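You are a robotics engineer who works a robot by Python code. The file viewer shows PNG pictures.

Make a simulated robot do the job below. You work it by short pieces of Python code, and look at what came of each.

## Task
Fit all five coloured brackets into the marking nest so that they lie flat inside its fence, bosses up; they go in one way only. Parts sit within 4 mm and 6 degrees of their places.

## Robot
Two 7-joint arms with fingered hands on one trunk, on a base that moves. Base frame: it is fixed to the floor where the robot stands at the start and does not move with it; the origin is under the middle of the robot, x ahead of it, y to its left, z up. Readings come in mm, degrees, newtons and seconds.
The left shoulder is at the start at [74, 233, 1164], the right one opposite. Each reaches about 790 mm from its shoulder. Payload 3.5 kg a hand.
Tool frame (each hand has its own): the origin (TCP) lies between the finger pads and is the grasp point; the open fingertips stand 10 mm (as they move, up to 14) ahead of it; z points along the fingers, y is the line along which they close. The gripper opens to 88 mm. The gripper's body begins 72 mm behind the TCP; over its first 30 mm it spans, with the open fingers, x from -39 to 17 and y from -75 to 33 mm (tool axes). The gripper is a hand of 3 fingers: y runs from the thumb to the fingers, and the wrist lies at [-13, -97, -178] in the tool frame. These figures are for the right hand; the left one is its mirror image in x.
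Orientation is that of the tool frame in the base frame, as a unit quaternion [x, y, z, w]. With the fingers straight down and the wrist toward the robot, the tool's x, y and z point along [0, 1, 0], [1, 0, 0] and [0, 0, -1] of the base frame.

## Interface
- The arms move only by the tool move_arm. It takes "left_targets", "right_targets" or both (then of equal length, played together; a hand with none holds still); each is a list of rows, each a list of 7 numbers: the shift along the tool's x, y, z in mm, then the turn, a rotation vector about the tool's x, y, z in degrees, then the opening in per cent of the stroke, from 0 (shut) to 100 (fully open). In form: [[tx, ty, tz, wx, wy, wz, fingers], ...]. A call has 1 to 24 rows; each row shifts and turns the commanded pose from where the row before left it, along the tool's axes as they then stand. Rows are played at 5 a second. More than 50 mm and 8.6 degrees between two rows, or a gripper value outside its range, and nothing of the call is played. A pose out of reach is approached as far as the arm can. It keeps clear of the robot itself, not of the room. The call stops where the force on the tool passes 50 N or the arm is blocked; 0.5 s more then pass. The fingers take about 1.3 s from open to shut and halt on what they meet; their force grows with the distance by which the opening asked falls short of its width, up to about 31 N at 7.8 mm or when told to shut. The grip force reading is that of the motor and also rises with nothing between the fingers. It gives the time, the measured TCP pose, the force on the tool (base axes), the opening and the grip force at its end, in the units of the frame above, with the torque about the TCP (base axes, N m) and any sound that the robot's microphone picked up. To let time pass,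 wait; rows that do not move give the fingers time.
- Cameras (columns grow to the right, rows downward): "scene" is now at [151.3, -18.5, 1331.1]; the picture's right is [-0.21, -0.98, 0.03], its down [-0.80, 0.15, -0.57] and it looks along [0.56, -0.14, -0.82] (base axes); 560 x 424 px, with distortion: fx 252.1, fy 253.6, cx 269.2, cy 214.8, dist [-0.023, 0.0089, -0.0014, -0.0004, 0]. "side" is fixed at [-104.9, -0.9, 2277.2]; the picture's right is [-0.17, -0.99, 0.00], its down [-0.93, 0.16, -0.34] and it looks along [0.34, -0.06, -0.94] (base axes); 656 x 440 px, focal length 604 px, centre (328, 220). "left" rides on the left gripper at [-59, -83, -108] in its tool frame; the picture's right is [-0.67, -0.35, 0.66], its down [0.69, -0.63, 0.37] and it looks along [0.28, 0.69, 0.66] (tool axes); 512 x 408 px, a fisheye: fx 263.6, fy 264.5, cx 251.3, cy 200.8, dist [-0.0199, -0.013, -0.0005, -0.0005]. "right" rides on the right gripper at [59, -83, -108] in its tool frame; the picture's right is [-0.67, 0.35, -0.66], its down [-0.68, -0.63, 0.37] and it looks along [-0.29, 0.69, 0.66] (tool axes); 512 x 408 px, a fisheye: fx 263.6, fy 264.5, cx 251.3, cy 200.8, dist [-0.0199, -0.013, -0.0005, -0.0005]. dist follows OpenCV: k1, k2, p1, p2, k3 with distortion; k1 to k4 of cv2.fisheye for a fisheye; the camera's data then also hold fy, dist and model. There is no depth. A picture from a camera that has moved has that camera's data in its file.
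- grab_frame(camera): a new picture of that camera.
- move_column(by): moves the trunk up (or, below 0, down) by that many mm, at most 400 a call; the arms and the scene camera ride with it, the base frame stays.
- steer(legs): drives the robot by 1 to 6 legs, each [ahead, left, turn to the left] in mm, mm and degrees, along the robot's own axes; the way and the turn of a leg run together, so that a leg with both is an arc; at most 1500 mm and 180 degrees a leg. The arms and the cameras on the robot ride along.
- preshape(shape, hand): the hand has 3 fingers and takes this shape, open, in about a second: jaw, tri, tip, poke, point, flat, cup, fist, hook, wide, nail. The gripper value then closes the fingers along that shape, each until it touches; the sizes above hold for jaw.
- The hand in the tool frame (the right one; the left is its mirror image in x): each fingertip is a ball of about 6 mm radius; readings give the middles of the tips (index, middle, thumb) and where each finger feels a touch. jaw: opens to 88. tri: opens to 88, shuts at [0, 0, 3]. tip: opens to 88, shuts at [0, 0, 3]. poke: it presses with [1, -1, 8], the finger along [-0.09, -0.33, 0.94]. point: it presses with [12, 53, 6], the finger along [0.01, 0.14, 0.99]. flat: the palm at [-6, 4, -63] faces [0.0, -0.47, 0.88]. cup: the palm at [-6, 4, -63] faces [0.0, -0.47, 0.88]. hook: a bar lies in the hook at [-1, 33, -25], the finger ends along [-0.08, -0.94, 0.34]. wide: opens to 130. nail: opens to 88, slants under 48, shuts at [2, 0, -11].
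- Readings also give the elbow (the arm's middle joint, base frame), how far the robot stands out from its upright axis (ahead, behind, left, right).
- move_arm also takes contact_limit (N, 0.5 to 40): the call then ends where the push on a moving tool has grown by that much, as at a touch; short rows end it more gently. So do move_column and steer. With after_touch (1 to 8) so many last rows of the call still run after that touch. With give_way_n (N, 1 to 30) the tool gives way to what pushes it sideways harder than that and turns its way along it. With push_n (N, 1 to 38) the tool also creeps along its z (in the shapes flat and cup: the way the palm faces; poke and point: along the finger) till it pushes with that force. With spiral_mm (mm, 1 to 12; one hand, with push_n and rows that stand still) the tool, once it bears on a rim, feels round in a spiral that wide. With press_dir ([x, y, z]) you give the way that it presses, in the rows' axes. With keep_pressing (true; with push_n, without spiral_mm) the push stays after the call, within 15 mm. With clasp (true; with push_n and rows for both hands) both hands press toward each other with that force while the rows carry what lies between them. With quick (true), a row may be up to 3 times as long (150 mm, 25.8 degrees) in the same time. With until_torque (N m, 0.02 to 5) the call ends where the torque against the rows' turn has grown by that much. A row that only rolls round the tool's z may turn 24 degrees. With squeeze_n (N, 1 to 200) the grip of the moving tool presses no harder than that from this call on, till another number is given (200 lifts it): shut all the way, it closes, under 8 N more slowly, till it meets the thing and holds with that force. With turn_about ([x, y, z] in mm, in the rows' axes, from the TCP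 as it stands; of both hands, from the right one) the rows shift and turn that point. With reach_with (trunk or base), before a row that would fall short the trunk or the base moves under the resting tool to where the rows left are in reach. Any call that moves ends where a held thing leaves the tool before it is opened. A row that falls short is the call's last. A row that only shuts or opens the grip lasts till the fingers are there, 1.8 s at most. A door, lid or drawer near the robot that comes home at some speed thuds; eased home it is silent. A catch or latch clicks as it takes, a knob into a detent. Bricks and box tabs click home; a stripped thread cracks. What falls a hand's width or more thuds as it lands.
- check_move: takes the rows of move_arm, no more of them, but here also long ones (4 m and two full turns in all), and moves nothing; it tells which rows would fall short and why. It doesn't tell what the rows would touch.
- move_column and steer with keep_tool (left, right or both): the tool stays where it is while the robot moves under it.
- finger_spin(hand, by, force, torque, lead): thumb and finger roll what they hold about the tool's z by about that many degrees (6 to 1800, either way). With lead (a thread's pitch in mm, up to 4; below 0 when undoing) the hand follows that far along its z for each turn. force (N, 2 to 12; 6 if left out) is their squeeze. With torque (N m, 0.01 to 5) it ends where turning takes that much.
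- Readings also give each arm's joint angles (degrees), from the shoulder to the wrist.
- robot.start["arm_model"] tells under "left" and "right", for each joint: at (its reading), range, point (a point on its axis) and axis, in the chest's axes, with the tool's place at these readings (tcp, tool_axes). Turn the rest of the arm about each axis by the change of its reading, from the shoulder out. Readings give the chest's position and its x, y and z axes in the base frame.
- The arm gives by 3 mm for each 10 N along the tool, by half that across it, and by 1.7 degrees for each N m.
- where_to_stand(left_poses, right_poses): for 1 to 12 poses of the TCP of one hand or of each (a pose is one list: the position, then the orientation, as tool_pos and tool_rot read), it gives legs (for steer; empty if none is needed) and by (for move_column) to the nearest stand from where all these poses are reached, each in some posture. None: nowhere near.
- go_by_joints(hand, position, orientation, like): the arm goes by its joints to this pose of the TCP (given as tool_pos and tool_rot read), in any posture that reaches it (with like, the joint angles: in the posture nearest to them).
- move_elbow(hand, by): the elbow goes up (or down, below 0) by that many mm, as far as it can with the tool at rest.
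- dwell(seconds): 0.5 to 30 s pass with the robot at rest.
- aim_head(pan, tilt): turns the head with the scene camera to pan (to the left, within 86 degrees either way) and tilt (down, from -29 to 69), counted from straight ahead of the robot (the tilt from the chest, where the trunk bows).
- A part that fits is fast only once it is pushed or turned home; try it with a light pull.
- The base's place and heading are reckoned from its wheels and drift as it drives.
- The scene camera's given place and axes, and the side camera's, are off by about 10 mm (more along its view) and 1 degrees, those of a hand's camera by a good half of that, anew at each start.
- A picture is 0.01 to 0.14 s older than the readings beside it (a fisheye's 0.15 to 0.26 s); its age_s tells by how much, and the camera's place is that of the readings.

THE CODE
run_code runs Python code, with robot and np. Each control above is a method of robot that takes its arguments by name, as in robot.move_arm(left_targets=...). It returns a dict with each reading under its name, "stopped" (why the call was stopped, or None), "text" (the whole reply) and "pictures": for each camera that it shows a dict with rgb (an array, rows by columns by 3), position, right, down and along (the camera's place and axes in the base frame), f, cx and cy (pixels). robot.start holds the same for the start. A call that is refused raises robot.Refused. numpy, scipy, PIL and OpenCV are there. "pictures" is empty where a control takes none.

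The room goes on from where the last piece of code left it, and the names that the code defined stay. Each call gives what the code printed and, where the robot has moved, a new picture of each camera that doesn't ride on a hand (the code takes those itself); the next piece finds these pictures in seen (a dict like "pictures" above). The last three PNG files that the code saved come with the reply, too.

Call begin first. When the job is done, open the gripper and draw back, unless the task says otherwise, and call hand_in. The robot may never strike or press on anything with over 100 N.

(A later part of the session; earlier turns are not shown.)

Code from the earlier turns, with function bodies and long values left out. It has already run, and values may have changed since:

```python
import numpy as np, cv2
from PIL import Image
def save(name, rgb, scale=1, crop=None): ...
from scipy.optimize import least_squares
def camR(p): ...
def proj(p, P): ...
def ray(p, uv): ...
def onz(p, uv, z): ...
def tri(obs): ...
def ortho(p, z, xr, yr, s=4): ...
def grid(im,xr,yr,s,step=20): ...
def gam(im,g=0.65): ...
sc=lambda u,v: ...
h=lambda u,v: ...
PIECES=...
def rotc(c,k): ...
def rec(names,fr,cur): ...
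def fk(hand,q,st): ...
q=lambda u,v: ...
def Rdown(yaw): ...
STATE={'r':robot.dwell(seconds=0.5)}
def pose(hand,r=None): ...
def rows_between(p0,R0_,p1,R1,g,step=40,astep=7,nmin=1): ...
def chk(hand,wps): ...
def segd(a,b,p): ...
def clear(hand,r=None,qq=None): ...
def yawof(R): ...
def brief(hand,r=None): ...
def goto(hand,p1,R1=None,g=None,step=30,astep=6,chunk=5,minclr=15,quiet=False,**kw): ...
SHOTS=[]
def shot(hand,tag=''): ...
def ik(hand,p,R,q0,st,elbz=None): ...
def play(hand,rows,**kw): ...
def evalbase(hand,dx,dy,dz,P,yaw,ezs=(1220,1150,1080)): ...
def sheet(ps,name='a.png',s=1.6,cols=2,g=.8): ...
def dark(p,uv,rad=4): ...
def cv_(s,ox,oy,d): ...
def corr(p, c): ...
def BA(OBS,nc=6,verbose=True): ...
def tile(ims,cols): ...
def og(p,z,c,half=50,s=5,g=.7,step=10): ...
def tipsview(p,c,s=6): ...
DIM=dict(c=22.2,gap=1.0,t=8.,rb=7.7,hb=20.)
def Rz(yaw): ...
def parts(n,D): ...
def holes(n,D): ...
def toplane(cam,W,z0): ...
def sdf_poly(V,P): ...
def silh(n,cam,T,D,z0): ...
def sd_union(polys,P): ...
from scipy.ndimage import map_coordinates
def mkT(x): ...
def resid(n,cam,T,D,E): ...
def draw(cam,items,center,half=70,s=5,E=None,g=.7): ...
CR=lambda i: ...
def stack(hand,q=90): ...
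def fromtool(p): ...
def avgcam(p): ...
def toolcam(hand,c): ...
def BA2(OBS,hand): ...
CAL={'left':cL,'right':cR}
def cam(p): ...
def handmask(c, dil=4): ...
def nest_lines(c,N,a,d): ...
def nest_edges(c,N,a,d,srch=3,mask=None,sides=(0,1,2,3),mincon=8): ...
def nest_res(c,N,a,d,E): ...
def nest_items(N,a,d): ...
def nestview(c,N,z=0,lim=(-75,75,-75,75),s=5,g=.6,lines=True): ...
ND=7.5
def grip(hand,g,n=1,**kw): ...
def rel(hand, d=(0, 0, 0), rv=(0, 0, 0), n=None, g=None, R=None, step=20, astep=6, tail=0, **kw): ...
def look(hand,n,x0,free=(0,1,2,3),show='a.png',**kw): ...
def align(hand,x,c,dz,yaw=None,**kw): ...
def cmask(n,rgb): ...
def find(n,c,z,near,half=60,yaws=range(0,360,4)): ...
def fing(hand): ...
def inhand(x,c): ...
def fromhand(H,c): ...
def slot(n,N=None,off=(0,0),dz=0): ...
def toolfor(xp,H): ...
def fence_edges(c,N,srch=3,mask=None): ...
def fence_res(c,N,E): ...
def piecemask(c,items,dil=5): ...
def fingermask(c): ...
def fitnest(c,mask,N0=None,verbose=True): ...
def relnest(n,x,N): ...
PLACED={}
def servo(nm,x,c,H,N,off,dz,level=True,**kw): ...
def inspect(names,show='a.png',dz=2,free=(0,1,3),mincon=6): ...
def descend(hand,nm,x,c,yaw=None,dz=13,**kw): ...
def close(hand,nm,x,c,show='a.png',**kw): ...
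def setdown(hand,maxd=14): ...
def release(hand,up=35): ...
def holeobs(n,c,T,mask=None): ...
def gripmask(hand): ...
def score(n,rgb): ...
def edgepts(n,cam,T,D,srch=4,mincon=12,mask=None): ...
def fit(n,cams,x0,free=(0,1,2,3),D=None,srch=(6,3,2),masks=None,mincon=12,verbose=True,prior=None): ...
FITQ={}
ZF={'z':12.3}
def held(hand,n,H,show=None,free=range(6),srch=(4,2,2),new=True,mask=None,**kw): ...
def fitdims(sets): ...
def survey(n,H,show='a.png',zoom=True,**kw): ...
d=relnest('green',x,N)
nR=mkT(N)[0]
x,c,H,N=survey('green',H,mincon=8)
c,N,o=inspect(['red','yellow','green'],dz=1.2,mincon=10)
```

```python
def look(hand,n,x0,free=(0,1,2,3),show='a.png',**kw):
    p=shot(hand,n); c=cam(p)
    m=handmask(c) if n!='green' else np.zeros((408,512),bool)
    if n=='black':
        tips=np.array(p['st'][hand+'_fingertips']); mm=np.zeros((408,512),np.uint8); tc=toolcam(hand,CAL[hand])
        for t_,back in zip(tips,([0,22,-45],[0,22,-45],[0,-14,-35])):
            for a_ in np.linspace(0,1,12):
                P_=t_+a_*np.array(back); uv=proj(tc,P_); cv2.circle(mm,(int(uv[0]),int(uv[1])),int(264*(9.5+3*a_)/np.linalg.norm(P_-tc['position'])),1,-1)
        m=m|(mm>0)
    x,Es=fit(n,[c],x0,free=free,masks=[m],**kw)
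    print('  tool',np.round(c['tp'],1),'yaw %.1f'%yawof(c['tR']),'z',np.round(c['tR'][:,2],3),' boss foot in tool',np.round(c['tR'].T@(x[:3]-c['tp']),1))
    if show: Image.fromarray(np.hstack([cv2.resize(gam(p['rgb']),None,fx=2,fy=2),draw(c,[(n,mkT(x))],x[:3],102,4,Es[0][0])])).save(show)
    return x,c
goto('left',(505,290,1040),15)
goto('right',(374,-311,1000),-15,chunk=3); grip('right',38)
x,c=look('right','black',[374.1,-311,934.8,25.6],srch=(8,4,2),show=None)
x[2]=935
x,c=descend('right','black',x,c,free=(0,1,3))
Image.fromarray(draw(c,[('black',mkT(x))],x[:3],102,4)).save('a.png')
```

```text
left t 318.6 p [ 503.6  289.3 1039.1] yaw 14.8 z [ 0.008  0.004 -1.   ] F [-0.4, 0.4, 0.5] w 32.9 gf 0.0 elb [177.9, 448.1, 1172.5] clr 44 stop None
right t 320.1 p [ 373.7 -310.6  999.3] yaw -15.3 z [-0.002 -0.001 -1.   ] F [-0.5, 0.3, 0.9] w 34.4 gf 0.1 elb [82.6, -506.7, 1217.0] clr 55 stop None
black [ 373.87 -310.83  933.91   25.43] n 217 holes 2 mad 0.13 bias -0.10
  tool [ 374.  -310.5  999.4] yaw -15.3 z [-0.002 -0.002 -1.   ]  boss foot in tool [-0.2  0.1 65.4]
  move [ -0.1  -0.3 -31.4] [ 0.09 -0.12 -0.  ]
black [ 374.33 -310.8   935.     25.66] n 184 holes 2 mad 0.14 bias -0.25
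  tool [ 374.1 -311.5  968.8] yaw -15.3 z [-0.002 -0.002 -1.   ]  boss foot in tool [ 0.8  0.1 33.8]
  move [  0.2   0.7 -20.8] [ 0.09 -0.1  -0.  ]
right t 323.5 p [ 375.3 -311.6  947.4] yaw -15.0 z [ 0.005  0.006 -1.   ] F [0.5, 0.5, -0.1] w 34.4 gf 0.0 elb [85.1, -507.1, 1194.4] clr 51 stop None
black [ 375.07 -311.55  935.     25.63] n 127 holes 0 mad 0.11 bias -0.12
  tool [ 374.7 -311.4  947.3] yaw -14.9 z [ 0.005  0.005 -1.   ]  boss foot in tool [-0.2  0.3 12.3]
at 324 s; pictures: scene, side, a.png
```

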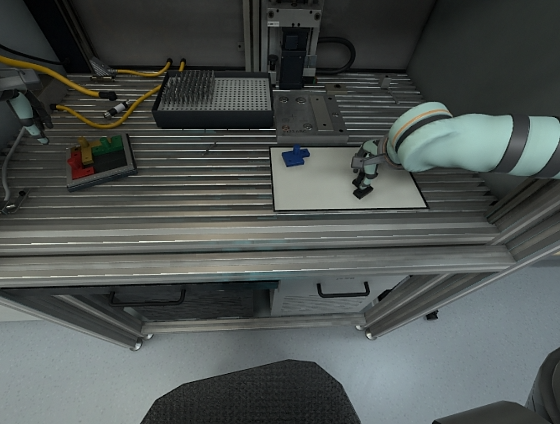

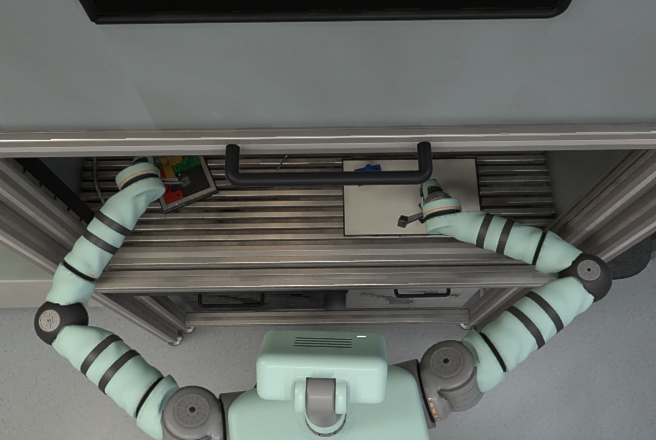

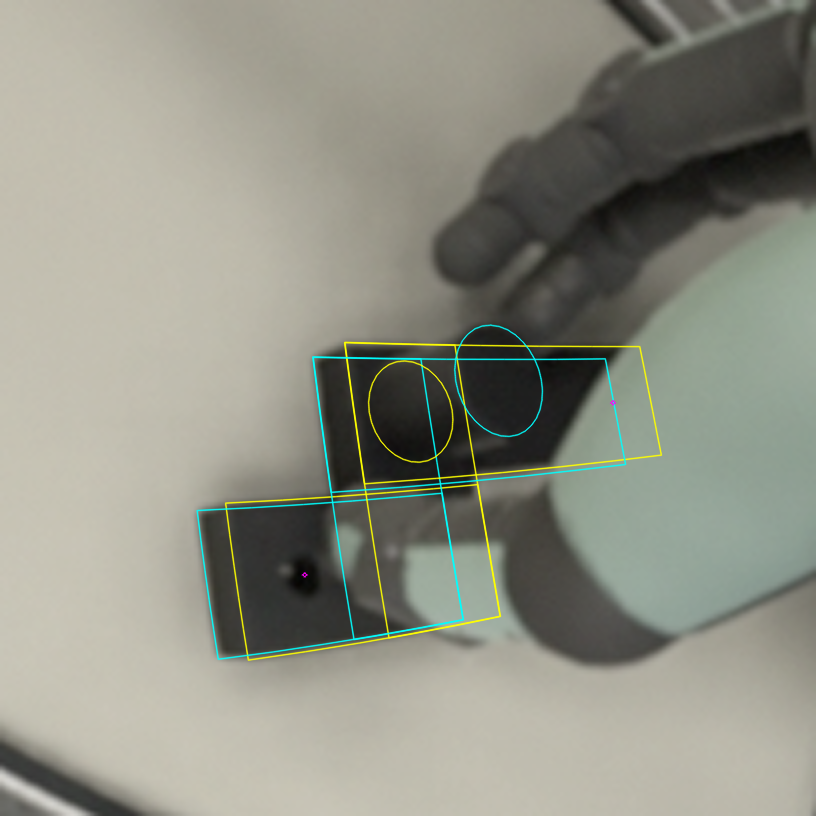

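```python
def touches_ok(hand):
    t=STATE['r'].get(hand+'_touch')
    return t is not None and all(v is not None for v in t) and abs(t[0][1]-t[1][1])<3.5 and 9<STATE['r'][hand+'_gripper_width']<15
x,c,H=close('right','black',x,c)
assert touches_ok('right')
rel('right',(0,0,10),n=2); x,c,H=held('right','black',H,'a.png'); fing('right')
assert touches_ok('right')
rel('right',(0,0,25),n=2)
goto('right',(395,-160,985),-25,step=25,chunk=20)
goto('right',(425,-35,975),-35,step=25,chunk=20); fing('right')
goto('right',(425,-35,954),-35,step=10)
r=setdown('right',16)
assert pose('right')[0][2]<947
release('right',50)
goto('right',(400,-200,1030),-30,chunk=10); goto('right',(350,-300,1040),-15,chunk=4)
goto('left',(470,130,1030),20,chunk=4); grip('left',38)
goto('left',(427,-33,1000),30,chunk=10)
x,c=look('left','black',[425,-35,930.3,5],srch=(8,5,3,2),free=(0,1,3),mincon=8)
```

```text
326.5 w 13.4 gf 4.7 [[7.2, 11.7, 3.1], [-7.4, 11.8, 3.7], [-0.3, -12.0, 1.5]] [None, [-5.1, 8.1, 2.8], [-0.1, -7.8, 3.1]]
   327.1 w 13.7 gf 8.2 [[7.2, 11.7, 3.1], [-7.5, 11.6, 3.6], [1.0, -10.8, 2.5]] [[5.0, 8.2, 3.2], [-3.5, 8.4, 3.3], [0.5, -5.6, 1.5]]
black t 327.6 x [376.1, -311.3, 934.5, 24.5, 0.2, -0.6] in tool [ 0.29  1.18 12.61] dyaw 39.42 up [ 0.  -0.3] n 136 {'mad': 0.1, 'bias': -0.12, 'nh': 1.0}
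   327.6 w 12.9 gf 8.8 [[7.0, 11.0, 2.8], [-7.5, 11.6, 3.6], [1.0, -10.8, 2.5]] [[5.0, 8.2, 2.8], [-4.5, 7.7, 3.1], [-0.3, -7.0, 1.5]]
black t 328.8 x [375.6, -309.1, 945.4, 24.7, 3.7, 0.0] in tool [ 0.78  0.97 12.56] dyaw 39.67 up [-3.2  1.1] n 136 {'mad': 0.09, 'bias': -0.12, 'nh': 1.0}
   328.8 w 12.8 gf 8.6 [[7.0, 11.0, 2.8], [-7.5, 11.6, 3.6], [-0.1, -11.0, 1.8]] [[5.3, 8.3, 2.8], [-3.5, 7.8, 2.9], [0.2, -6.2, 2.2]]
right t 331.7 p [ 396.5 -161.8  984.9] yaw -25.1 z [ 0.005 -0.004 -1.   ] F [-0.1, 0.1, -0.1] w 11.1 gf 11.7 elb [212.5, -402.8, 1197.4] clr 91 stop None
right t 334.1 p [423.5 -33.6 975.9] yaw -35.1 z [-0.006 -0.001 -1.   ] F [-0.7, -0.8, -0.8] w 11.1 gf 11.5 elb [262.1, -262.7, 1204.9] clr 231 stop None
   334.1 w 11.1 gf 11.5 [[8.0, 10.3, 3.1], [-6.8, 10.1, 2.9], [-0.2, -10.8, 2.2]] [[5.5, 7.8, 2.8], [-5.1, 8.3, 3.8], [0.1, -5.6, 0.9]]
right t 335.2 p [427.1 -35.3 952.6] yaw -35.2 z [ 0.003  0.004 -1.   ] F [0.2, 0.5, -1.3] w 11.2 gf 12.1 elb [264.7, -260.6, 1188.6] clr 230 stop None
    ["stopped in row 10 (right hand): the force on the tool changed by as much as was asked; the commanded pose now lies on the row's line, as far along as the tool got"]
right t 337.6 p [425.1 -33.8 941.3] yaw -35.2 z [ 0.004  0.002 -1.   ] F [0.0, 0.5, -0.3] w 11.7 gf 11.9 elb [265.9, -261.6, 1182.3] clr 231 stop stopped in row 10 (right hand): the force on the tool changed by as much as was asked; the commanded pose now lies on the row's line, as far along as the tool got
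   339.6 w 34.5 gf 0.0 [[7.1, 23.1, 2.4], [-6.8, 22.4, 3.0], [0.3, -23.8, 2.3]] None
right t 342.4 p [ 400.6 -202.8 1032.5] yaw -29.7 z [-0.004 -0.    -1.   ] F [0.3, 0.0, -0.5] w 35.1 gf 0.1 elb [189.3, -428.6, 1227.6] clr 77 stop None
right t 343.8 p [ 351.7 -298.8 1039. ] yaw -14.9 z [ 0.004  0.001 -1.   ] F [0.0, 0.0, -0.1] w 35.1 gf 0.1 elb [69.3, -510.5, 1232.1] clr 65 stop None
left t 345.8 p [ 469.5  127.2 1033.7] yaw 20.0 z [ 0.002  0.003 -1.   ] F [-0.5, 0.5, -0.4] w 32.9 gf 0.1 elb [239.9, 360.3, 1183.6] clr 99 stop None
left t 348.0 p [428.9 -32.2 998.4] yaw 30.3 z [ 0.003 -0.002 -1.   ] F [0.2, 0.3, 0.2] w 32.9 gf 0.0 elb [265.0, 210.6, 1192.5] clr 205 stop None
black [426.25 -35.3  930.3    5.11] n 153 holes 2 mad 0.22 bias -0.04
  tool [428.1 -31.9 998.6] yaw 30.2 z [ 0.005 -0.001 -1.   ]  boss foot in tool [-1.8 -3.6 68.3]
at 349 s; pictures: scene, side, a.png
```

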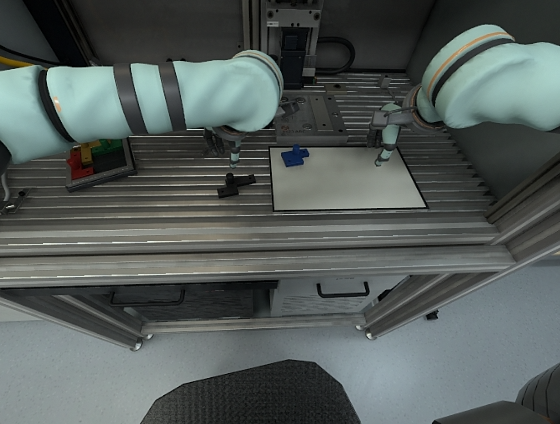

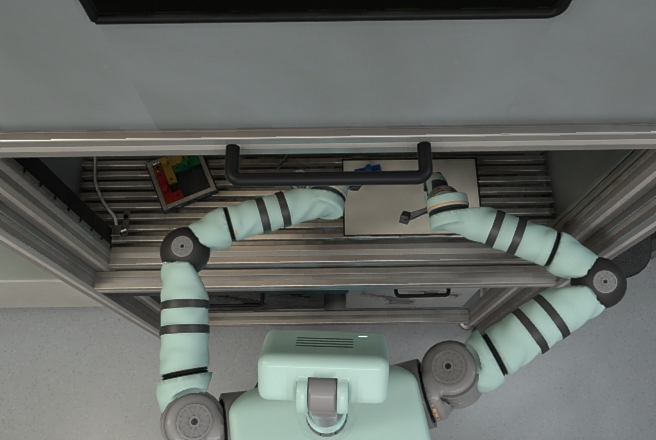

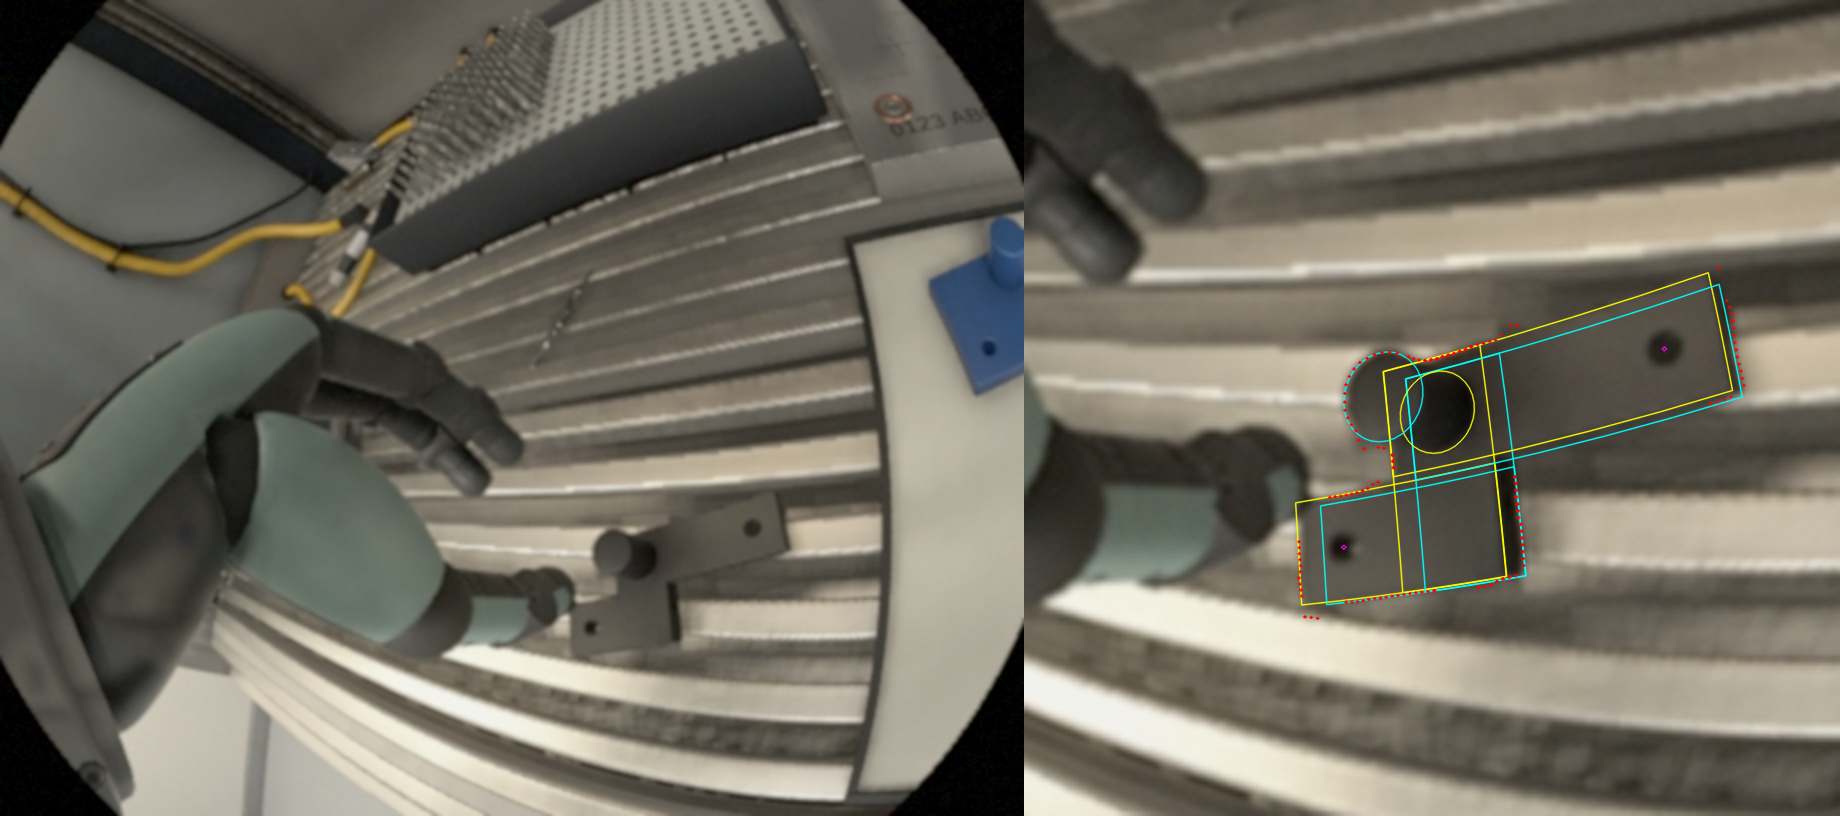

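```python
x,c=descend('left','black',x,c,yaw=27,free=(0,1,3),mincon=8,srch=(4,3,2))
x,c,H=close('left','black',x,c,mincon=8)
assert touches_ok('left')
rel('left',(0,0,22),n=3); x,c,H=held('left','black',H,None,mincon=8); fing('left')
Es=edgepts('black',c,mkT(x),DIM,2,8,gripmask('left'))
Image.fromarray(np.hstack([draw(c,[],x[:3],120,3.5,g=.5),draw(c,[('black',mkT(x))],x[:3],120,3.5,Es[0],g=.5)])).save('a.png')
```

```text
move [ -1.9  -3.4 -35.3] [ 0.04  0.3  -3.16]
black [425.91 -35.45 930.3    5.18] n 163 holes 1 mad 0.30 bias -0.08
  tool [426.2 -35.3 963. ] yaw 27.0 z [-0.007  0.    -1.   ]  boss foot in tool [-0.1 -0.2 32.7]
  move [ -0.3  -0.2 -19.7] [-0.02 -0.42  0.04]
left t 351.0 p [427.9 -35.7 944.7] yaw 27.0 z [ 0.  0. -1.] F [-0.4, -0.5, -0.2] w 32.9 gf 0.1 elb [264.9, 208.8, 1158.6] clr 203 stop None
black [426.91 -35.21 930.3    4.94] n 169 holes 1 mad 0.29 bias -0.06
  tool [427.4 -34.6 944.2] yaw 27.0 z [ 0.001  0.    -1.   ]  boss foot in tool [-0.3 -0.8 13.9]
black [426.63 -35.59 930.3    4.75] n 164 holes 1 mad 0.33 bias -0.10
  tool [425.9 -35.8 942.5] yaw 27.0 z [ 0.001  0.001 -1.   ]  boss foot in tool [-0.2  0.7 12.2]
   355.1 w 15.8 gf 4.0 [[-6.9, 12.6, 2.0], [8.4, 11.6, 2.1], [0.0, -11.1, 2.0]] [None, [5.4, 8.7, 3.2], [-0.4, -6.1, 2.3]]
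   355.8 w 12.7 gf 8.9 [[-6.8, 11.4, 3.2], [7.1, 11.2, 2.8], [-0.3, -9.6, 2.4]] [[-4.7, 9.2, 2.7], [5.4, 9.0, 3.4], [0.9, -6.0, 2.2]]
black t 356.3 x [427.6, -34.9, 930.0, 5.7, -0.0, -0.7] in tool [-0.08  1.9  12.44] dyaw -21.25 up [ 0.4 -0.5] n 161 {'mad': 0.23, 'bias': -0.11, 'nh': 1.0}
   356.3 w 12.1 gf 9.1 [[-8.0, 12.2, 2.8], [7.1, 11.2, 2.8], [-0.3, -9.6, 2.4]] [[-5.3, 8.2, 3.4], [4.7, 8.5, 2.8], [0.3, -6.1, 2.1]]
black t 357.7 x [426.4, -35.3, 951.7, 5.8, -0.7, 0.2] in tool [ 0.1   1.4  12.53] dyaw -21.25 up [0.5 0.5] n 175 {'mad': 0.25, 'bias': -0.07, 'nh': 2.0}
   357.7 w 10.7 gf 11.6 [[-7.9, 11.2, 3.4], [7.1, 11.2, 2.8], [-0.3, -9.6, 2.4]] [[-5.4, 7.7, 3.1], [5.5, 7.8, 3.4], [-0.2, -5.9, 2.5]]
at 358 s; pictures: scene, side, a.png
```

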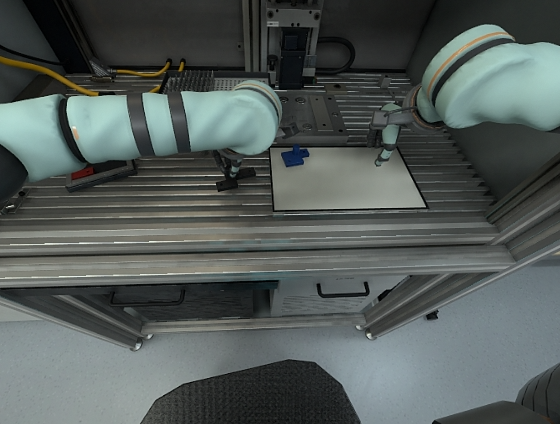

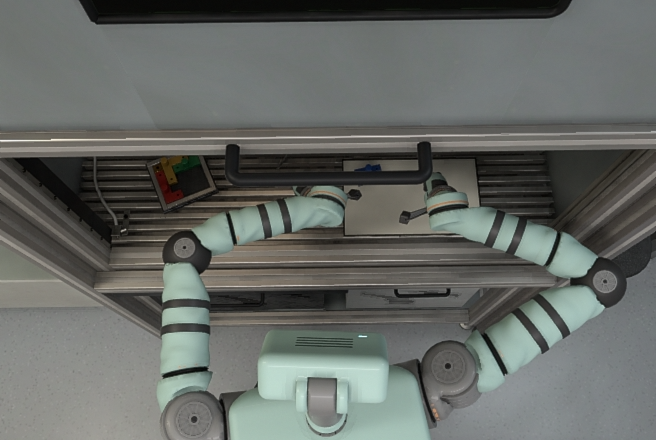

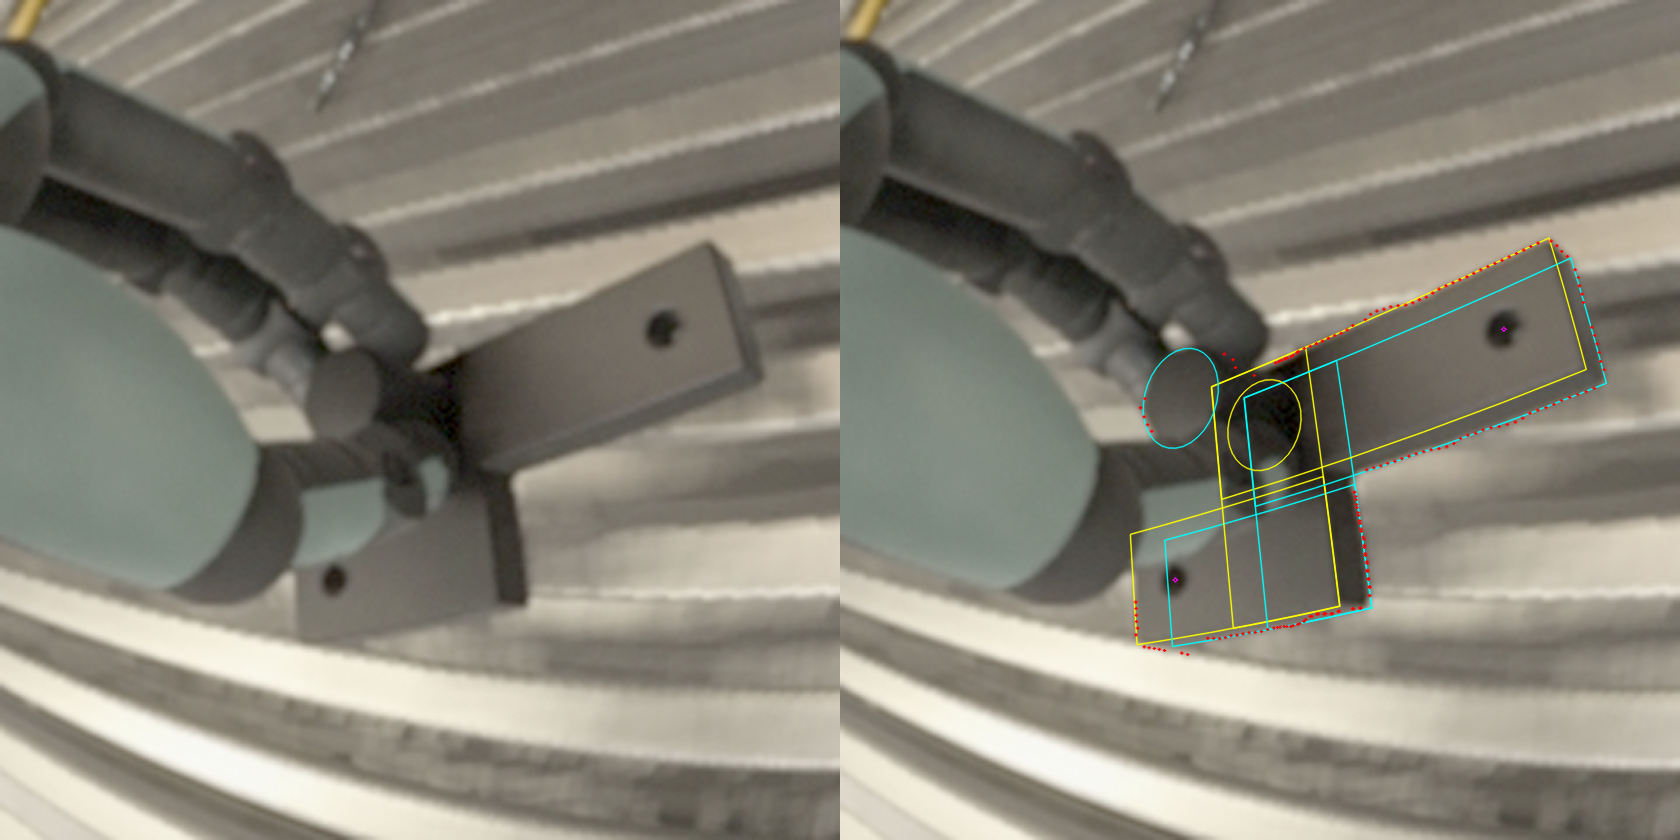

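```python
rel('left',(0,0,28),n=3)
Pt,Rt=toolfor(slot('black',off=(-.4,1),dz=38),H); print(Pt,yawof(Rt))
goto('left',(510,130,995),32,step=25,astep=5,chunk=12); fing('left')
goto('left',Pt,Rt,step=25,astep=5,chunk=6); fing('left')
def survey(n,H,show='a.png',half=120,**kw):
    x,c,H=held('left',n,H,**kw)
    items=[(n,mkT(x))]
    N,E=fitnest(c,handmask(c,8)|gripmask('left')|piecemask(c,items))
    d=relnest(n,x,N); print('  rel to slot',np.round(d,2),'tilt',np.round(x[4:],1),'F',STATE['r'].get('left_mean force'),'w',STATE['r']['left_gripper_width'],STATE['r']['left_finger_force'])
    if show:
        Es=edgepts(n,c,mkT(x),DIM,2,8,gripmask('left'))
        Image.fromarray(np.hstack([draw(c,[],x[:3],half,420/half,g=.5),draw(c,items+nest_items(N,55.4,ND)[:1],x[:3],half,420/half,np.vstack([E[:,1:3],Es[0]]),g=.5)])).save(show)
    return x,c,H,N
x,c,H,N=survey('black',H,mincon=8)
```

```text
[545.46801076 249.46841527 991.41259017] 35.53028566309117
left t 361.0 p [509.7 131.8 993. ] yaw 31.8 z [ 0.003 -0.004 -1.   ] F [-0.1, -0.2, -0.2] w 10.8 gf 11.8 elb [252.2, 329.5, 1174.1] clr 111 stop None
   361.0 w 10.8 gf 11.8 [[-7.1, 11.0, 2.3], [7.1, 11.2, 2.8], [-0.3, -9.6, 2.4]] [[-4.2, 8.3, 2.6], [5.5, 7.8, 3.6], [1.1, -5.9, 2.9]]
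left t 363.0 p [546.3 248.7 992.3] yaw 35.6 z [-0.001  0.016 -1.   ] F [0.2, -0.8, -0.5] w 10.8 gf 12.1 elb [230.4, 378.5, 1164.3] clr 69 stop None
   363.0 w 10.8 gf 12.1 [[-7.5, 10.1, 2.8], [6.8, 11.0, 2.5], [2.4, -9.6, 1.6]] [[-3.6, 7.7, 2.6], [5.4, 7.7, 3.2], [1.9, -5.7, 2.6]]
black t 363.5 x [545.7, 250.1, 980.0, 12.7, 4.1, -0.1] in tool [ 1.35  1.   12.51] dyaw -22.96 up [-2.4 -2.1] n 103 {'mad': 0.89, 'bias': -0.12, 'nh': 0.0}
  nest d [ 0.81 -0.78  1.85 -0.11] [(70, 0.21), (70, 0.22), (13, -0.14), (62, -0.15), (70, -0.2), (36, 0.17)]
  rel to slot [-1.19 -0.49 37.27 -1.48] tilt [ 4.1 -0.1] F [0.2, -0.15, -0.35] w 10.8 11.7
at 364 s; pictures: scene, side, a.png
```

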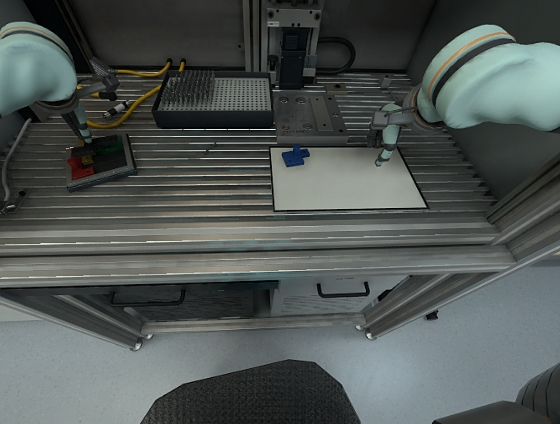

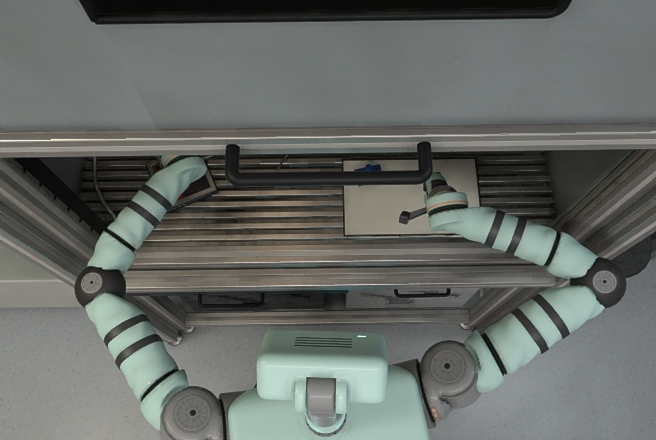

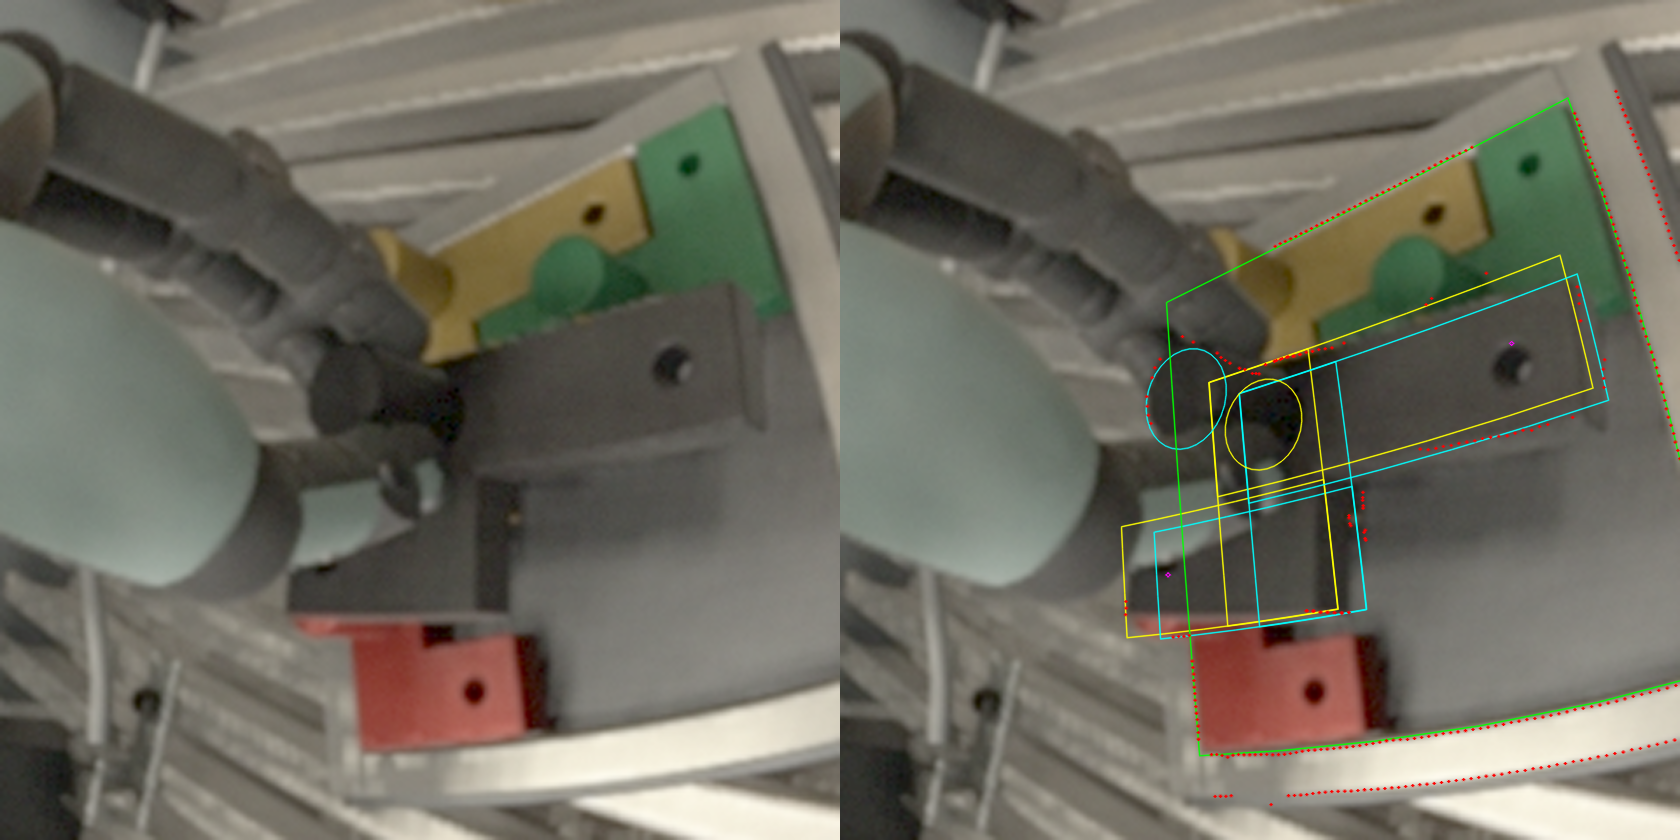

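```python
def outline(n):
    cs=[tuple(np.subtract(c_,PIECES[n]['boss'])) for c_ in PIECES[n]['cells']]; segs=[]; h_=DIM['c']/2; g=DIM['gap']
    for cx_,cy_ in cs:
        for nx,ny in ((1,0),(-1,0),(0,1),(0,-1)):
            if (cx_+nx,cy_+ny) in cs: continue
            ends=[]
            for sg in (-1,1):
                tx,ty=-ny*sg,nx*sg
                L=h_-g if (cx_+tx,cy_+ty) not in cs else (h_+g if (cx_+tx+nx,cy_+ty+ny) in cs else h_)
                ends.append(np.array([cx_*22+nx*(h_-g)+tx*L,cy_*22+ny*(h_-g)+ty*L]))
            segs.append((ends[0],ends[1],np.array([nx,ny],float)))
    return segs
def modelpts(n,c,T):
    R,t=T; cl=R.T@(c['position']-t); P=[];Tg=[]
    for a_,b_,nr in outline(n):
        L=np.linalg.norm(b_-a_); e=(b_-a_)/L; face=(cl[:2]-a_)@nr
        for s in np.arange(1.5,L-1,1.5):
            p_=a_+e*s
            if face<0 or face*DIM['t']/cl[2]>1.5: P.append([*p_,0]); Tg.append([*e,0])
            if face*DIM['t']/cl[2]>1.5: P.append([*p_,-DIM['t']]); Tg.append([*e,0])
    for a_ in np.linspace(0,2*np.pi,30,endpoint=False):
        P.append([DIM['rb']*np.cos(a_),DIM['rb']*np.sin(a_),DIM['hb']]); Tg.append([-np.sin(a_),np.cos(a_),0])
    P=np.array(P); Tg=np.array(Tg); z0=t[2]; Q=toplane(c,P@R.T+t,z0); polys=silh(n,c,T,DIM,z0)
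    hid=(P[:,2]<1)&(sdf_poly(polys[-1],Q)<.5)
    tops=[toplane(c,p_[:4]@R.T+t,z0) for p_ in parts(n,DIM)[:-1]]
    hid|=(P[:,2]<-1)&(sd_union(tops,Q)<1)
    return P[~hid],Tg[~hid]
def fit2(n,c,x0,prior=None,free=range(6),mask=None,srch=(3,2,1.5),pts=None,minc=.05,hid=None):
    x=np.array(x0,float); free=list(free); F=np.log(cv2.GaussianBlur(c['rgb'].astype(np.float32),(0,0),.8)+10)
    for sr in srch:
        T=mkT(x); P,Tg=modelpts(n,c,T)
        if hid is not None: k_=~hid(P); P,Tg=P[k_],Tg[k_]
        W=P@T[0].T+T[1]; uv=proj(c,W); tg=proj(c,W+.3*Tg@T[0].T)-uv; tg/=np.linalg.norm(tg,axis=1)[:,None]+1e-9; nn=np.c_[tg[:,1],-tg[:,0]]
        ss=np.arange(-sr-1.5,sr+1.51,.25); keep=[];Q=[]
        for i,(u,m,t_) in enumerate(zip(uv,nn,tg)):
            if not(6<u[0]<506 and 6<u[1]<402) or (mask is not None and mask[int(u[1]),int(u[0])]): continue
            C=0
            for o_ in (-1.5,0,1.5):
                xy=u+o_*t_+ss[:,None]*m; C=C+np.stack([map_coordinates(F[...,q_],[xy[:,1],xy[:,0]],order=1,mode='nearest') for q_ in range(3)],1)/3
            g=np.linalg.norm(C[8:]-C[:-8],axis=1); sc_=ss[4:-4]; j=np.argmax(g*np.exp(-sc_**2/(2*(sr*1.2)**2)))
            while 0<j<len(g)-1 and max(g[j-1],g[j+1])>g[j]: j+=1 if g[j+1]>g[j-1] else -1
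            if g[j]<minc or j<1 or j>len(g)-2: continue
            w=np.clip(g-.75*g[j],0,None)*(np.abs(sc_-sc_[j])<1.3); keep.append(i); Q.append(u+m*(w*sc_).sum()/w.sum())
        Q=np.array(Q); Pk=P[keep]; nk=nn[keep]; hs=holeobs(n,c,T)
        def f(v):
            y=x.copy(); y[free]=v; R,t=mkT(y); e=[((proj(c,Pk@R.T+t)-Q)*nk).sum(1)]
            for h_,q_ in hs: e.append(np.tile(proj(c,R@h_+t)-q_,5))
            if prior is not None: e.append(np.tile(prior(y)*.1,50))
            return np.concatenate(e)
        s=least_squares(f,x[free],loss='cauchy',f_scale=.5); x[free]=s.x
    FITQ.clear(); FITQ.update(mad=np.median(np.abs(s.fun[:len(Q)])),n=len(Q),of=len(P),nh=len(hs),inl=int((np.abs(s.fun[:len(Q)])<.6).sum()))
    return x,Q
def handprior(c):
    def prior(y):
        Rh,th=inhand(y,c); g_=th+Rh[:,2]*(ZF['z']-3)
        return np.r_[(g_-[0,.5,3])/[1.5,1.5,.3],np.degrees(Rh[:2,2])/4]
    return prior
def held2(n,H,new=True,sweep=(-9,-6,-3,0,3,6,9),hid=None):
    p=shot('left',n+' held') if new else SHOTS[-1]; c=cam(p); x0=fromhand(H,c); best=None
    for dy in sweep:
        x1=x0.copy(); x1[3]+=dy
        x,Q=fit2(n,c,x1,handprior(c),mask=gripmask('left'),srch=(4,2.5,1.5),hid=hid)
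        if best is None or FITQ['inl']>best[2]['inl']: best=(x,Q,dict(FITQ))
    x,Q,fq=best; H2=inhand(x,c)
    print(n,'t',STATE['r']['clock'],'x',np.round(x,1).tolist(),'in tool',np.round(H2[1],2),'dyaw %.2f'%(x[3]-yawof(c['tR'])),'up',np.round(np.degrees(H2[0][:2,2]),1),{k:round(float(v),2) for k,v in fq.items()})
    return x,c,H2,Q
def survey2(n,H,show='a.png',half=120,**kw):
    x,c,H,Q=held2(n,H,**kw); items=[(n,mkT(x))]
    N,E=fitnest(c,handmask(c,8)|gripmask('left')|piecemask(c,items))
    d=relnest(n,x,N); print('  rel to slot',np.round(d,2),'tilt',np.round(x[4:],1),'F',STATE['r'].get('left_mean force')); fing('left')
    if show: Image.fromarray(np.hstack([draw(c,[],x[:3],half,420/half,g=.5),draw(c,items+nest_items(N,55.4,ND)[:1],x[:3],half,420/half,np.vstack([E[:,1:3],Q]),g=.5)])).save(show)
    return x,c,H,N
ZF['z']=12.5
x[4:]=0; x[3]-=5
x,c,H,N=survey2('black',inhand(x,c),new=False)
```

```text
black t 363.5 x [547.3, 249.2, 980.1, 6.3, 0.0, 1.9] in tool [-0.35  1.75 12.41] dyaw -29.40 up [-0.3  1.9] {'mad': 0.37, 'n': 135.0, 'of': 196.0, 'nh': 1.0, 'inl': 94.0}
  nest d [ 0.81 -0.78  1.84 -0.11] [(70, 0.21), (70, 0.22), (16, -0.13), (62, -0.14), (70, -0.2), (36, 0.17)]
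  rel to slot [ 0.13  0.83 37.36 -7.92] tilt [0.  1.9] F [0.2, -0.15, -0.35]
   363.5 w 10.8 gf 11.7 [[-7.5, 10.1, 2.8], [6.8, 11.0, 2.5], [2.4, -9.6, 1.6]] [[-3.6, 8.1, 3.1], [4.7, 8.0, 2.5], [2.3, -6.3, 2.1]]
at 364 s; pictures: a.png
```

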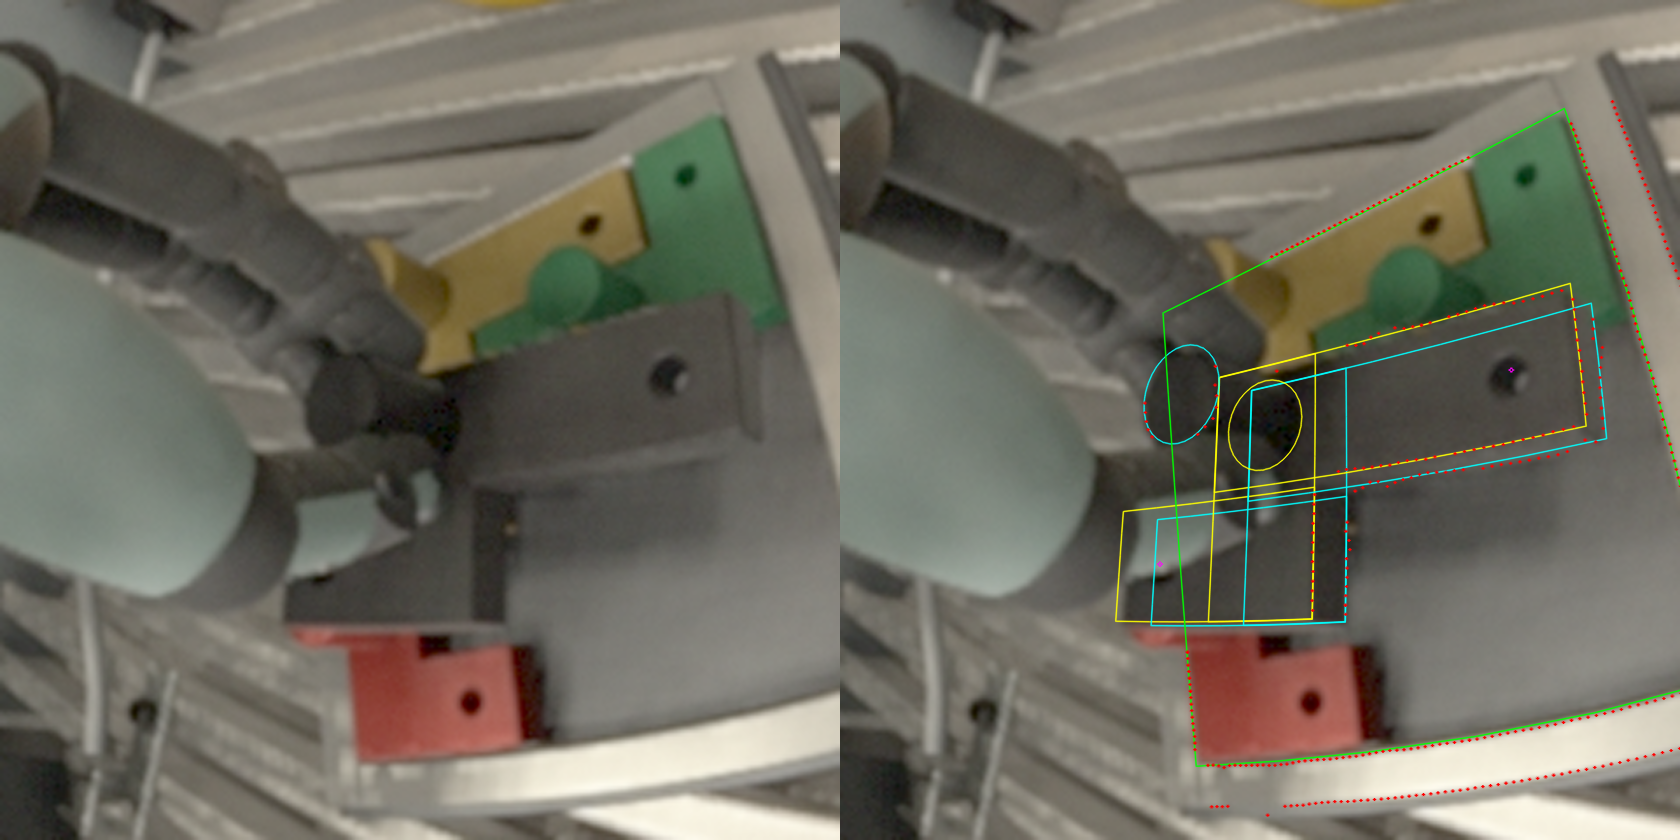

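```python
def pnp(c,center,half,s,pairs,x0,prior=None):
    uv0=proj(c,np.array(center,float)); x0_,y0_=int(uv0[0])-half,int(uv0[1])-half
    P=np.array([p_ for p_,u in pairs],float); U=(np.array([u for p_,u in pairs],float)+.5)/s-.5+[x0_,y0_]
    def f(y):
        R,t=mkT(y); e=(proj(c,P@R.T+t)-U).ravel()
        return e if prior is None else np.r_[e,prior(y)*.5]
    s_=least_squares(f,x0); print(np.round(s_.fun[:2*len(P)].reshape(-1,2),1).tolist(),(x0_,y0_)); return s_.x
pairs=[((54.25,10.25,0),(733,294)),((54.25,-10.25,0),(745,430)),((54.25,-10.25,-8.9),(763,439)),((44,0,0),(669,377)),((10.25,-32.25,0),(474,622)),((10.25,-32.25,-8.9),(505,628)),((-32.25,-32.25,0),(284,622)),((0,0,20),(341,398))]
xm=pnp(c,x[:3],120,3.5,pairs,x); print(np.round(xm,1),np.round(inhand(xm,c)[1],1),np.round(relnest('black',xm,N),2))
def gripmask(hand):
    m=np.zeros((408,512),np.uint8)
    for poly in ([[0,150],[160,148],[225,175],[258,205],[273,232],[268,246],[255,242],[238,241],[232,255],[205,245],[150,205]],
                 [[100,200],[150,200],[200,230],[225,265],[255,264],[272,264],[281,278],[278,290],[262,298],[240,306],[228,307],[222,312],[205,316],[100,300]]):
        P=np.array(poly)
        if hand=='right': P[:,0]=497-P[:,0]
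        cv2.fillPoly(m,[np.int32(P)],1)
    return m>0
x,c,H,N=survey2('black',inhand(xm,c),new=False,sweep=(0,))
```

```text
[[-1.1, -1.2], [-0.4, 0.4], [0.7, 1.5], [0.4, -0.4], [-0.2, -0.1], [0.5, -0.9], [-0.7, 0.4], [0.8, 0.2]] (147, 140)
[546.8 249.7 978.2   6.1  -1.2   2.4] [ 0.4  1.6 14.3] [-0.52  0.47 35.44 -8.05]
black t 363.5 x [547.3, 249.2, 980.1, 6.2, 0.0, 1.9] in tool [-0.35  1.75 12.41] dyaw -29.40 up [-0.3  1.9] {'mad': 0.37, 'n': 135.0, 'of': 196.0, 'nh': 1.0, 'inl': 94.0}
  nest d [ 0.81 -0.78  1.84 -0.11] [(70, 0.21), (70, 0.22), (16, -0.13), (62, -0.14), (70, -0.2), (36, 0.17)]
  rel to slot [ 0.13  0.83 37.36 -7.92] tilt [0.  1.9] F [0.2, -0.15, -0.35]
   363.5 w 10.8 gf 11.7 [[-7.5, 10.1, 2.8], [6.8, 11.0, 2.5], [2.4, -9.6, 1.6]] [[-3.6, 8.1, 3.1], [4.7, 8.0, 2.5], [2.3, -6.3, 2.1]]
at 364 s; pictures: a.png
```

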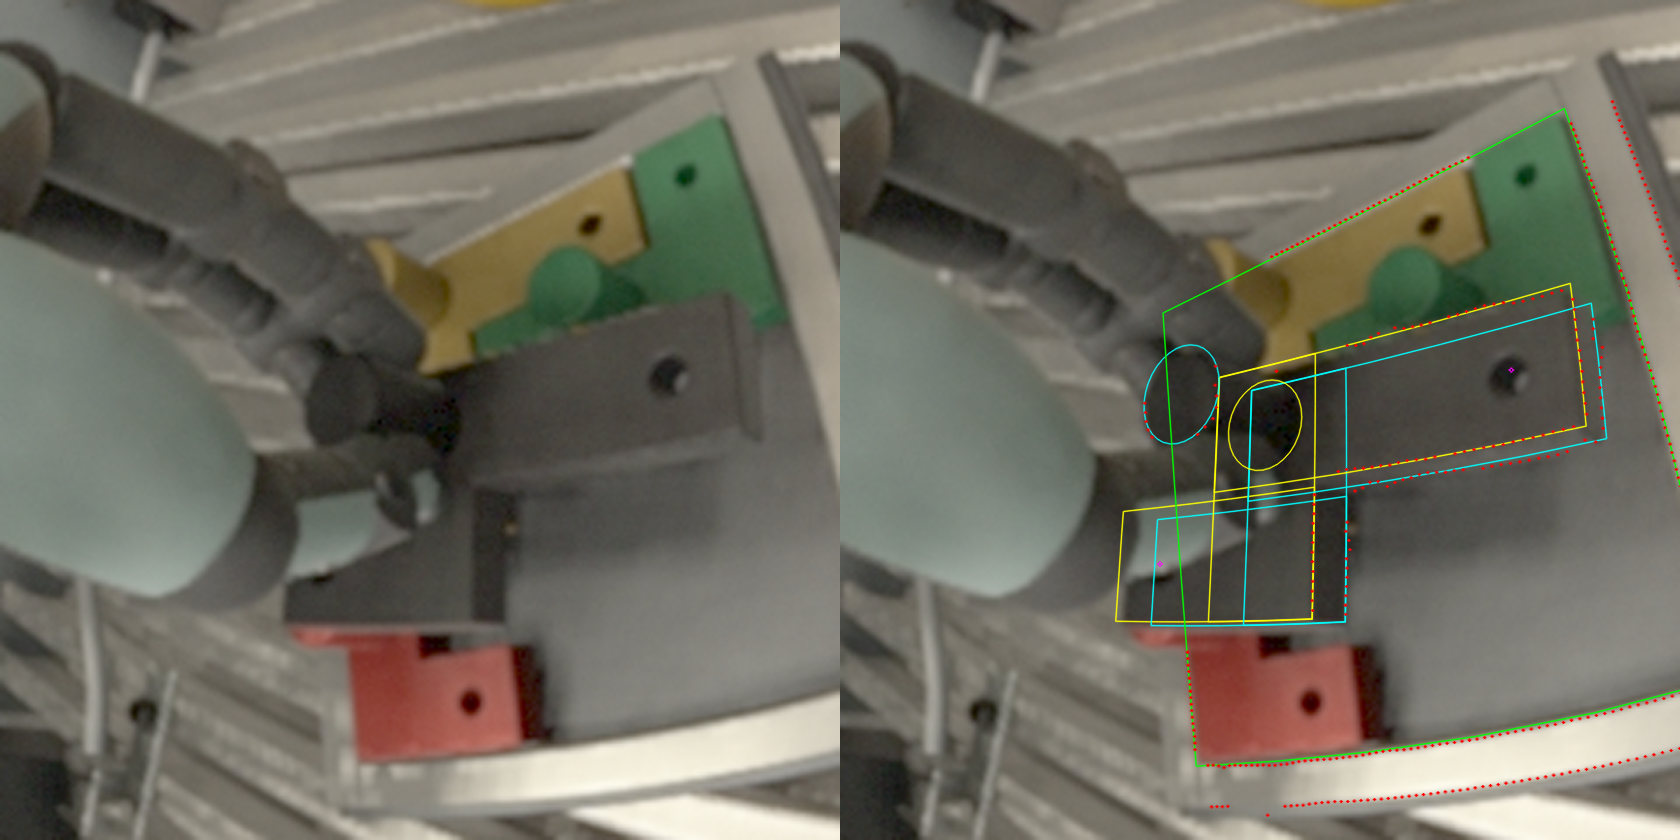

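```python
def modelpts(n,c,T):
    R,t=T; cl=R.T@(c['position']-t); P=[];Tg=[]
    for a_,b_,nr in outline(n):
        L=np.linalg.norm(b_-a_); e=(b_-a_)/L; face=(cl[:2]-a_)@nr; wd=face*DIM['t']/cl[2]
        for s in np.arange(1.5,L-1,1.5):
            p_=a_+e*s
            if wd<0 or wd>1.5: P.append([*p_,0]); Tg.append([*e,0])
            else: P.append([*p_,-DIM['t']*.5]); Tg.append([*e,0])
            if wd>1.5: P.append([*p_,-DIM['t']]); Tg.append([*e,0])
    for a_ in np.linspace(0,2*np.pi,30,endpoint=False):
        P.append([DIM['rb']*np.cos(a_),DIM['rb']*np.sin(a_),DIM['hb']]); Tg.append([-np.sin(a_),np.cos(a_),0])
    P=np.array(P); Tg=np.array(Tg); z0=t[2]; Q=toplane(c,P@R.T+t,z0); polys=silh(n,c,T,DIM,z0)
    hid=(P[:,2]<1)&(sdf_poly(polys[-1],Q)<.5)
    tops=[toplane(c,p_[:4]@R.T+t,z0) for p_ in parts(n,DIM)[:-1]]
    hid|=(P[:,2]<-6)&(sd_union(tops,Q)<1)
    return P[~hid],Tg[~hid]
ZF['z']=13.0
x,c,H,N=survey2('black',inhand(xm,c),new=False,sweep=(0,),show=None)
servo('black',x,c,H,N,(-.4,.8),33,n=3)
x,c,H,N=survey2('black',H,show=None)
d=relnest('black',x,N)
if abs(d[3])<3 and np.abs(d[:2]).max()<2.5:
    servo('black',x,c,H,N,(-.4,.8),14,n=4,contact_limit=3)
    x,c,H,N=survey2('black',H)
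```

```text
black t 363.5 x [547.4, 249.3, 979.8, 6.3, -0.1, 2.1] in tool [-0.26  1.86 12.77] dyaw -29.38 up [-0.3  2.2] {'mad': 0.34, 'n': 164.0, 'of': 222.0, 'nh': 1.0, 'inl': 121.0}
  nest d [ 0.81 -0.78  1.84 -0.11] [(70, 0.21), (70, 0.22), (16, -0.13), (62, -0.14), (70, -0.2), (36, 0.17)]
  rel to slot [-0.    0.9  37.01 -7.9 ] tilt [-0.1  2.1] F [0.2, -0.15, -0.35]
   363.5 w 10.8 gf 11.7 [[-7.5, 10.1, 2.8], [6.8, 11.0, 2.5], [2.4, -9.6, 1.6]] [[-3.6, 8.1, 3.1], [4.7, 8.0, 2.5], [2.3, -6.3, 2.1]]
  move [-0.5   0.05 -4.08] [ 0.3  -2.12  7.9 ]
black t 365.0 x [546.2, 249.5, 974.8, 18.6, -3.8, 2.5] in tool [-0.57  0.53 13.09] dyaw -24.93 up [0.8 6.8] {'mad': 0.43, 'n': 199.0, 'of': 248.0, 'nh': 1.0, 'inl': 122.0}
  nest d [ 0.38  0.13  1.45 -0.05] [(70, 0.14), (70, 0.21), (9, -0.21), (64, -0.14), (70, -0.18), (37, 0.11)]
  rel to slot [ 0.56 -0.03 32.44  4.35] tilt [-3.8  2.5] F [-0.2, -0.01, -0.57]
   365.0 w 10.7 gf 12.0 [[-7.5, 10.1, 2.8], [8.0, 10.6, 3.1], [0.3, -10.0, 2.3]] [[-4.7, 7.6, 3.1], [6.1, 7.9, 4.1], [0.9, -5.9, 2.6]]
at 365 s; pictures: scene, side
```

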